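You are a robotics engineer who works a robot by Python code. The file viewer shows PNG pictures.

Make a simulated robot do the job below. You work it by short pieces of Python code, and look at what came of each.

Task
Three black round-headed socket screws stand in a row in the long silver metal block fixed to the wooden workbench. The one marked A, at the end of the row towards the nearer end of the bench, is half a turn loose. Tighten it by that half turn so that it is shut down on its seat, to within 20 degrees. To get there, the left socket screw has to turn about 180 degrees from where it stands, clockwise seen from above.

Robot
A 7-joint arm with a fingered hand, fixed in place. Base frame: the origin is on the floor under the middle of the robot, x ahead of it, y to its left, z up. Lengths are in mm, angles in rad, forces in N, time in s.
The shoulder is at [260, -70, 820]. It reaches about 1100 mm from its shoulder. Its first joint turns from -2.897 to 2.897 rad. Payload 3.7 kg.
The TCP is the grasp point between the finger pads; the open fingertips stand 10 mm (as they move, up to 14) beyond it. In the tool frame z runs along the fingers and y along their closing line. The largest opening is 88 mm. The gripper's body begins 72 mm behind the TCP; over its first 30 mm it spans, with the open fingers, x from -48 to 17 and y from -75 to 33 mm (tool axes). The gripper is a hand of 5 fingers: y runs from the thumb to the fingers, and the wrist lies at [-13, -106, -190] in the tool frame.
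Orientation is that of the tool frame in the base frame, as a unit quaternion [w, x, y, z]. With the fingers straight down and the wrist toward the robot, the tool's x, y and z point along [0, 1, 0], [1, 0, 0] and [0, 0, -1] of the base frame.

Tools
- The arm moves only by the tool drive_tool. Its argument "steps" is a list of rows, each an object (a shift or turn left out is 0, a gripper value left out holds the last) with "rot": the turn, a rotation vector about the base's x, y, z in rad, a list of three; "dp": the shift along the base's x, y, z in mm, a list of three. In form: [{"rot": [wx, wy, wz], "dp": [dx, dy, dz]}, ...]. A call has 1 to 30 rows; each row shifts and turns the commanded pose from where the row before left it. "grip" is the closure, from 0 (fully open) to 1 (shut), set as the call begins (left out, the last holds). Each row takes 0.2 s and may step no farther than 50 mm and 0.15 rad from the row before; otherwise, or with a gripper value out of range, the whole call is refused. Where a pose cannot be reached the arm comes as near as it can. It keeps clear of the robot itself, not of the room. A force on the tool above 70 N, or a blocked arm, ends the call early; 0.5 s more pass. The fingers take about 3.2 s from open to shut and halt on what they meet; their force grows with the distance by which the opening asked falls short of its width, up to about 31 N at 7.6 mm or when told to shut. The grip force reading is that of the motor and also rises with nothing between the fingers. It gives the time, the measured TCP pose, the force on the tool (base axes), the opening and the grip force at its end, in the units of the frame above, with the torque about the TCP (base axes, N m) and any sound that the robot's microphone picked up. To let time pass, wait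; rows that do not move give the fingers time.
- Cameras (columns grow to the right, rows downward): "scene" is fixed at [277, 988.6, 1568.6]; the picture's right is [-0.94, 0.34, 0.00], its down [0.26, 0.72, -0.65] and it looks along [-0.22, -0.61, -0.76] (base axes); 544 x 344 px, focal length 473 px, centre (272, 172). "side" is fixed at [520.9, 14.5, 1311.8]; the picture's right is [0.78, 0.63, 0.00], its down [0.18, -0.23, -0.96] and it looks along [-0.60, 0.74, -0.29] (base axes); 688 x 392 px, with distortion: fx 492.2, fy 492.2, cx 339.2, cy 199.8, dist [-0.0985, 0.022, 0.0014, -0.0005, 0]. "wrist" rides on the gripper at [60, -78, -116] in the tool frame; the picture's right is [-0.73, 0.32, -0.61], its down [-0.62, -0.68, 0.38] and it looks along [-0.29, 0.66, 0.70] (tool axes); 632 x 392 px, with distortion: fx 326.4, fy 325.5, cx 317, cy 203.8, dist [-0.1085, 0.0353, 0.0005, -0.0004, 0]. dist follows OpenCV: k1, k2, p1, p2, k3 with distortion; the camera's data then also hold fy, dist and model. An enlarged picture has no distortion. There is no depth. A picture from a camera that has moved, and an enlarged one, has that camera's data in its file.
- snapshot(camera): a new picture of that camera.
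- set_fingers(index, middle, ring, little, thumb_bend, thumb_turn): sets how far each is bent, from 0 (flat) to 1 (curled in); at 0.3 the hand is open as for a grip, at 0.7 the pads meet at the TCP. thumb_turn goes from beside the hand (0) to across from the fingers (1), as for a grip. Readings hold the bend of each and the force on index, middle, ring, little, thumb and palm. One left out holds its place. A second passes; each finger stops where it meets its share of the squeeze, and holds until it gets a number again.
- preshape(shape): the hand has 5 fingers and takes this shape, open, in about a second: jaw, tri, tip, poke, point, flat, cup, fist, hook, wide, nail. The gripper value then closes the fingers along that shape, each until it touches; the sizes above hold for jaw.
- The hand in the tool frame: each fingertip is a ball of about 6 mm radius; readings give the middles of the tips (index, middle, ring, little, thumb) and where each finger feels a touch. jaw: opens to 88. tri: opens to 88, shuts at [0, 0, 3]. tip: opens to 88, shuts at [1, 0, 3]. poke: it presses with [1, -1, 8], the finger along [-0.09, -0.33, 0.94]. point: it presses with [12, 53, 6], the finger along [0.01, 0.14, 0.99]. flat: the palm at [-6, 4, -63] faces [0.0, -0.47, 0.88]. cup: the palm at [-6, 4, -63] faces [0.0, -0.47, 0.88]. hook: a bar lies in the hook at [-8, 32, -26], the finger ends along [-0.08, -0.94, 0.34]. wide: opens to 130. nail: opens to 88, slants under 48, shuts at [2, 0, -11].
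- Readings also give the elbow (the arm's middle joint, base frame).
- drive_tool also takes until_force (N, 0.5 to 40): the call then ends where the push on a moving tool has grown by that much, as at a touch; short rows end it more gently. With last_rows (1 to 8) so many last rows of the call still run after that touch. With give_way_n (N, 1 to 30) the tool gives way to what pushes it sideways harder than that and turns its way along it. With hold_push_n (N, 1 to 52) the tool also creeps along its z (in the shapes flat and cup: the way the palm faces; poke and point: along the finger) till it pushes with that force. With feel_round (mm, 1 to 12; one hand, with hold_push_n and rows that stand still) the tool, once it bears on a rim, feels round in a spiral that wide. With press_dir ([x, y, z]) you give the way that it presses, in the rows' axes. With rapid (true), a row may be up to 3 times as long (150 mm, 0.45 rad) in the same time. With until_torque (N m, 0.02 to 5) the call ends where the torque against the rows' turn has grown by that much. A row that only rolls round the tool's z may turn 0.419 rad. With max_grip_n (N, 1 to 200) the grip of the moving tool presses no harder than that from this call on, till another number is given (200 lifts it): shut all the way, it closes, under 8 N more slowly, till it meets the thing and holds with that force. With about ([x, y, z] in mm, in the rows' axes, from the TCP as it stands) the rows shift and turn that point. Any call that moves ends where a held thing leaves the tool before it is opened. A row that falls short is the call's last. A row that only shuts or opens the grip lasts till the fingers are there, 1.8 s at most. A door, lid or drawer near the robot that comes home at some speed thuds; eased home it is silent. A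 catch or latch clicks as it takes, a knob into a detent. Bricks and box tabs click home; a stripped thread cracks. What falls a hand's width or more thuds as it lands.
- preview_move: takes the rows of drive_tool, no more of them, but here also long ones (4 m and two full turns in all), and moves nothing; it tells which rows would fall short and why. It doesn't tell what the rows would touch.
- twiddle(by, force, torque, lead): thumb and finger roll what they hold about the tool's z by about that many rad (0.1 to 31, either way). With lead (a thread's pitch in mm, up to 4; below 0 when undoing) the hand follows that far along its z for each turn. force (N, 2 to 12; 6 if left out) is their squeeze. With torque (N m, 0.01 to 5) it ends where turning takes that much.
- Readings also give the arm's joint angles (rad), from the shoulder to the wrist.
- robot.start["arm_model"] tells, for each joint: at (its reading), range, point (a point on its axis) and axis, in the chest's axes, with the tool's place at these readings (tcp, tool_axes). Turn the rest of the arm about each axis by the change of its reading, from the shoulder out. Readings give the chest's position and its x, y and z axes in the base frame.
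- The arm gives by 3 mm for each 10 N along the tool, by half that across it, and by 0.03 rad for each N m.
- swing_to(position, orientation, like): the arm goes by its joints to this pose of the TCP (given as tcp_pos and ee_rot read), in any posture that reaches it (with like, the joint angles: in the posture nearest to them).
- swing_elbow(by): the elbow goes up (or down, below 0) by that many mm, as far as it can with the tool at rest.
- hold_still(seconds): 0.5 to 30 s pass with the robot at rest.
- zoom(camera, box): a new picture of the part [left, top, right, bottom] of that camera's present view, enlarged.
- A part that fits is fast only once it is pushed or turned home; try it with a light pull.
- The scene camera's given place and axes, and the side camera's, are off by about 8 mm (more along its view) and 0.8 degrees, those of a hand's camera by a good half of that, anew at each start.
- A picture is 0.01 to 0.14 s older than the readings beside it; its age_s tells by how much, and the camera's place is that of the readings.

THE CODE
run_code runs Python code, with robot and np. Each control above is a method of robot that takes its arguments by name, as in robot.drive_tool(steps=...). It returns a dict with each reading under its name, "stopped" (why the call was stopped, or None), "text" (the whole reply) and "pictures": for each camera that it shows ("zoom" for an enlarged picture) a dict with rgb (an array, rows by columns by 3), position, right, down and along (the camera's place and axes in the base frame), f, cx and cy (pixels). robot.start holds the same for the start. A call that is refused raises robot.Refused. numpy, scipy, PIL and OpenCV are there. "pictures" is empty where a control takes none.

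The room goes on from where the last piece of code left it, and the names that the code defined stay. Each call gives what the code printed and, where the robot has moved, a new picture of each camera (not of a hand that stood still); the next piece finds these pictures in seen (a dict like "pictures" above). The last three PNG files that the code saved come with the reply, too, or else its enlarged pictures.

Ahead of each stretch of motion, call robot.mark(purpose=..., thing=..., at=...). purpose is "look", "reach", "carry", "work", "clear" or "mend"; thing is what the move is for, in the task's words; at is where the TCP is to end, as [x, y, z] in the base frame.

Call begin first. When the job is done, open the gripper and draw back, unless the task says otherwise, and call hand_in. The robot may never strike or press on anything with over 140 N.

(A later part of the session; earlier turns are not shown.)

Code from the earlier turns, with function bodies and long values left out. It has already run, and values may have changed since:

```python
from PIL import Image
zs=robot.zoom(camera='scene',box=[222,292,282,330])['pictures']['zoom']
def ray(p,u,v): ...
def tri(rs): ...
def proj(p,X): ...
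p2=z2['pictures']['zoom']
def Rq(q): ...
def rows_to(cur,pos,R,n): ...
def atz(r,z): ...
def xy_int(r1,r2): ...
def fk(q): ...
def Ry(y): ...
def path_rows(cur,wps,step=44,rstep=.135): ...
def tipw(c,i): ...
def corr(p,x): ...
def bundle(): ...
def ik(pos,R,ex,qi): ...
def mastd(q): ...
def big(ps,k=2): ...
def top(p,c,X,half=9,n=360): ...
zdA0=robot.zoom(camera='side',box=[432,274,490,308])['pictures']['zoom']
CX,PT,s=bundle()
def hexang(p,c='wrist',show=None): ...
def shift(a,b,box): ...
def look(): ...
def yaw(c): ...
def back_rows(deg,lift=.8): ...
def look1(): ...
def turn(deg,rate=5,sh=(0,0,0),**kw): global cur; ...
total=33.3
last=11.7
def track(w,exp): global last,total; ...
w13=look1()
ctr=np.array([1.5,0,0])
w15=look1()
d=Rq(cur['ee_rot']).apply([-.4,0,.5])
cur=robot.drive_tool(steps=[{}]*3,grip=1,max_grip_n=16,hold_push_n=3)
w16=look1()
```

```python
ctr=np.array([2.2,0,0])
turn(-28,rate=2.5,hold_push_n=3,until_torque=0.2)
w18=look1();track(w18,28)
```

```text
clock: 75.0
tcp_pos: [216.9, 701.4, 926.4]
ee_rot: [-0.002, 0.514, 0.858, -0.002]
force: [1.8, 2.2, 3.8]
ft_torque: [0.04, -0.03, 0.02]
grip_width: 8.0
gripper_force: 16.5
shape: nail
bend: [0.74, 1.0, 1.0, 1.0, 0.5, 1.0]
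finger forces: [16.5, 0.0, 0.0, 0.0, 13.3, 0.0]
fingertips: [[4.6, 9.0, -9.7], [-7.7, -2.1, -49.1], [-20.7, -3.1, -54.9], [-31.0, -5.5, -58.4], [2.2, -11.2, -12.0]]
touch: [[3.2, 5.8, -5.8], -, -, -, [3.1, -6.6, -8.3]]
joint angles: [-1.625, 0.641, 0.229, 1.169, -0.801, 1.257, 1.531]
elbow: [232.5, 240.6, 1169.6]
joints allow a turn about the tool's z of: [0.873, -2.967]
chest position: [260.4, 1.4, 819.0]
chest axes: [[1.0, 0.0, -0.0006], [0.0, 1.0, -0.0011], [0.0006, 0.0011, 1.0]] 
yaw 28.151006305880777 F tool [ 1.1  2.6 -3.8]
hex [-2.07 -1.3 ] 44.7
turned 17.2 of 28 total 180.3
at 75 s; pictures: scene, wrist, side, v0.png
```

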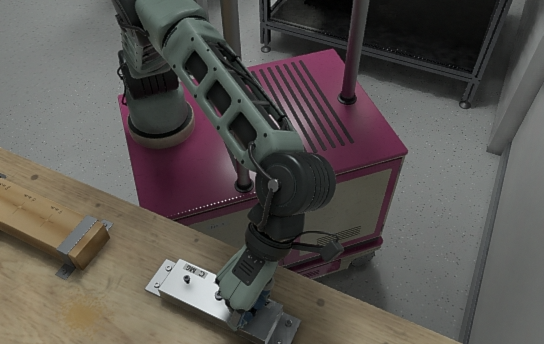

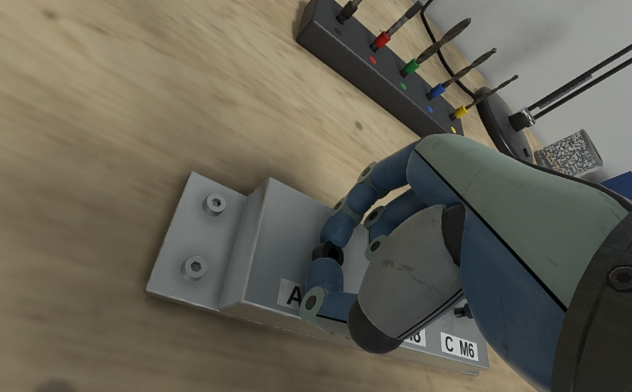

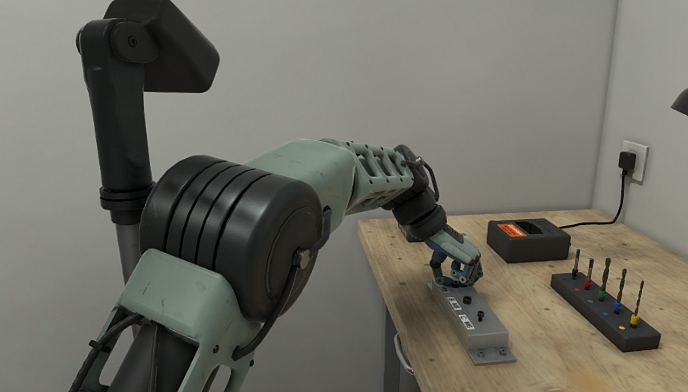

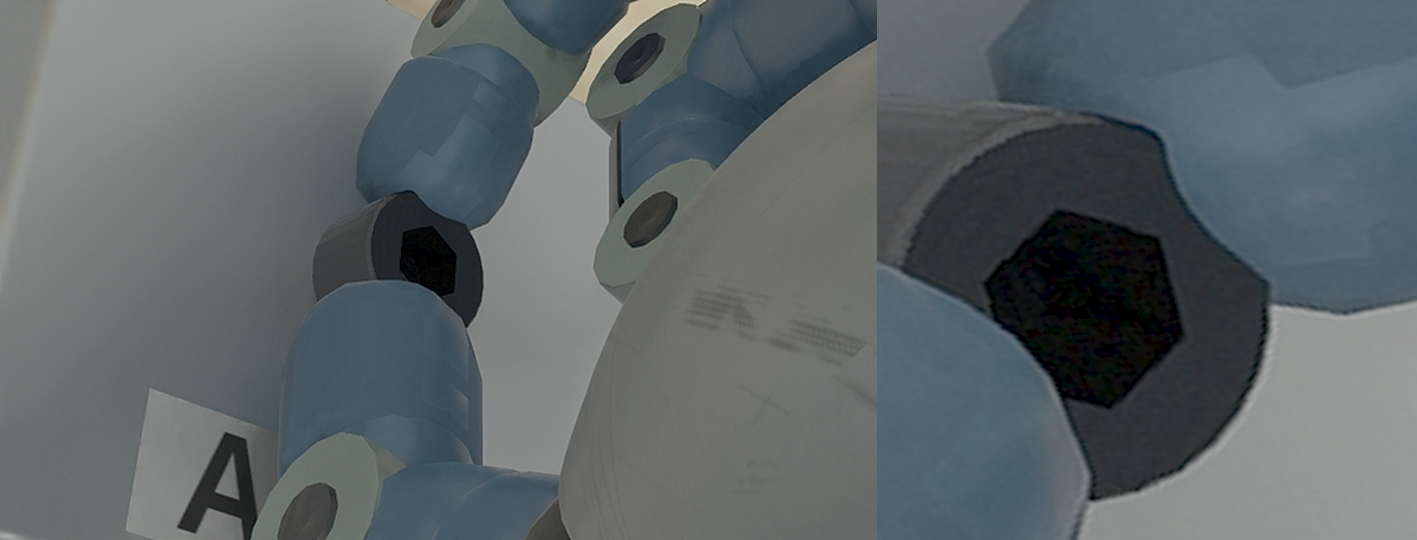

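```python
up=[{'dp':[0,0,6]},{'dp':[0,0,14]},{'dp':[3,-8,24]},{'dp':[6,-16,26]},{'dp':[6,-16,20]},{'dp':[3,-8,8]}]
r=robot.preview_move(steps=up);print(r['text'].split('\n')[0])
if 'every row' in r['text']:
    robot.mark(purpose='clear',thing='socket screw A',at=[235,654,1024])
    cur=robot.drive_tool(steps=[{}],grip=0.72);print(cur['grip_width'],cur['force'])
    cur=robot.drive_tool(steps=up[:2]);
    cur=robot.drive_tool(steps=up[2:],grip=0);print(cur['text'])
    zdA1=robot.zoom(camera='side',box=[432,274,490,308])['pictures']['zoom']
    zs3=robot.zoom(camera='scene',box=[222,292,282,330])['pictures']['zoom']
    print('side',hexang(zdA0,'side')[:2],hexang(zdA1,'side')[:2],'scene',hexang(zs,'scene')[:2],hexang(zs3,'scene')[:2])
    print('A shift px',shift(zdA0,zdA1,(480,125,650,205)),'B',shift(zdA0,zdA1,(740,485,920,575)),'px per mm',2*(proj(corr(zdA1,CX['side']),PT['A']-[0,0,1])-proj(corr(zdA1,CX['side']),PT['A'])))
    Image.fromarray(np.hstack([zdA0['rgb'],zdA1['rgb']])).save('v0.png')
    z5=robot.zoom(camera='side',box=[410,260,540,375])['pictures']['zoom']
    Image.fromarray(np.hstack([p2['rgb'],z5['rgb']])).save('v1.png')
```

```text
every row is in reach
24.1 [-0.3, 0.0, 0.1]
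clock: 78.9
tcp_pos: [235.3, 653.7, 1023.5]
ee_rot: [-0.002, 0.515, 0.857, -0.002]
force: [0.1, 0.4, -0.2]
ft_torque: [0.02, -0.01, -0.02]
grip_width: 87.8
gripper_force: 0.2
shape: nail
bend: [0.3, 0.93, 0.95, 0.97, 0.3, 0.97]
finger forces: [0.1, 0.1, 0.0, 0.1, 0.0, 0.1]
fingertips: [[0.2, 49.7, 1.7], [-6.8, -2.7, -40.5], [-21.4, -6.3, -46.9], [-31.1, -6.2, -51.9], [0.1, -50.3, 1.1]]
joint angles: [-1.593, 0.496, 0.243, 1.18, -0.752, 1.351, 1.429]
elbow: [243.9, 185.5, 1211.1]
joints allow a turn about the tool's z of: [0.873, -2.967]
chest position: [260.4, 1.3, 819.0]
chest axes: [[1.0, 0.0001, -0.0006], [-0.0001, 1.0, -0.0009], [0.0006, 0.0009, 1.0]]
side (array([-0.31,  0.57]), np.float64(44.9)) (array([ 0.21, -0.6 ]), np.float64(44.9)) scene (array([0.17, 0.1 ]), np.float64(44.6)) (array([0.21, 0.28]), np.float64(45.1))
A shift px (0, 8, 1.0) B (0, 0, 1.0) px per mm [[-0.85918719 12.20604571]]
at 79 s; pictures: scene, wrist, side, v0.png, v1.png
```

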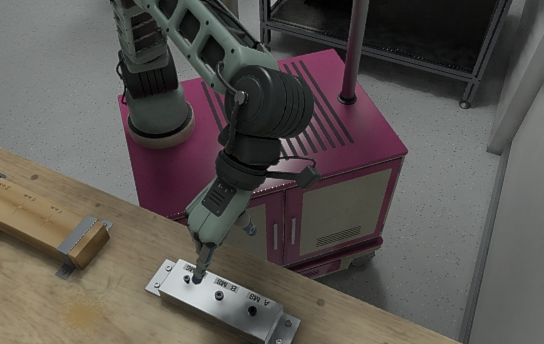

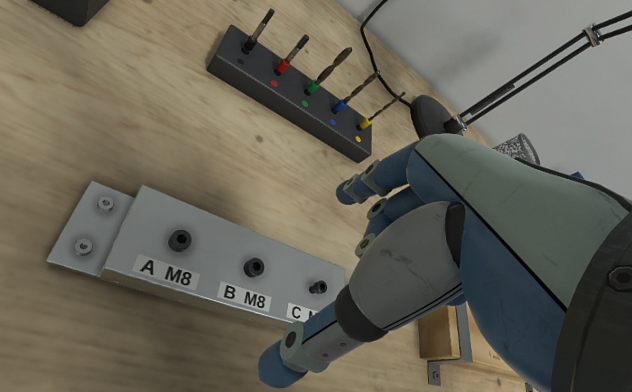

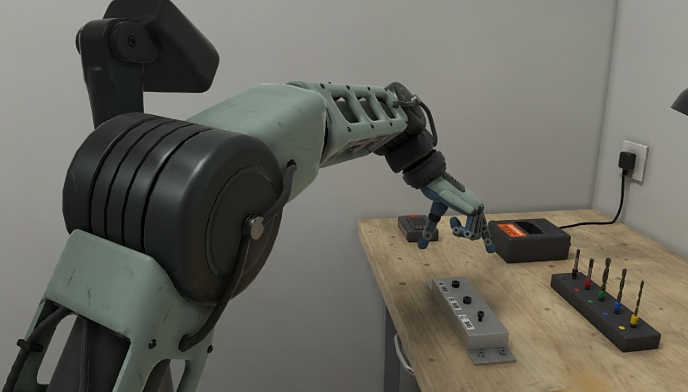

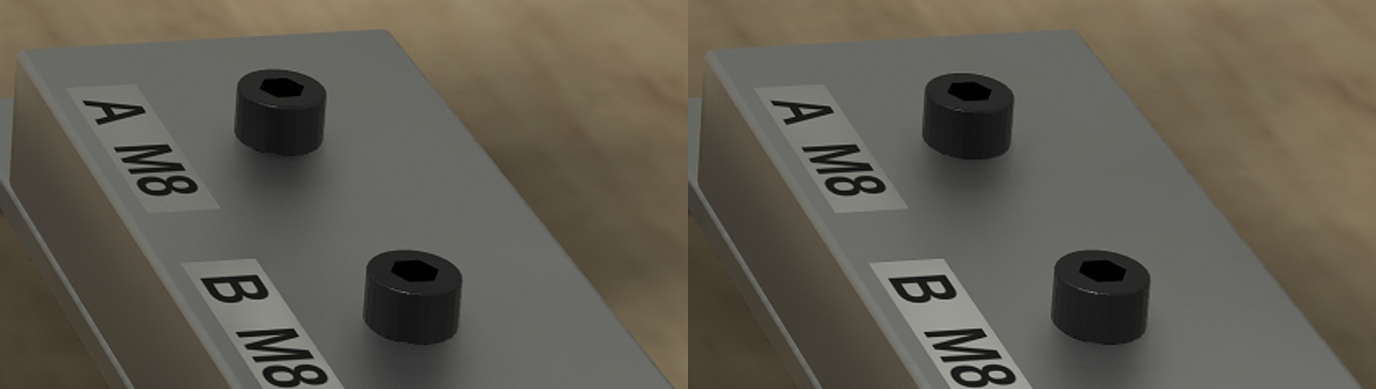

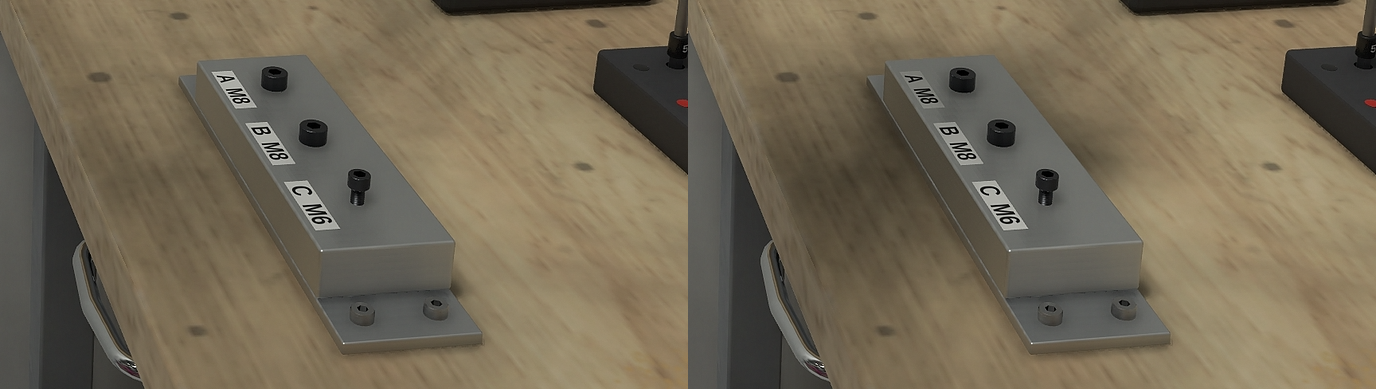

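Request:
hand_in()

```text
Handed in.
```

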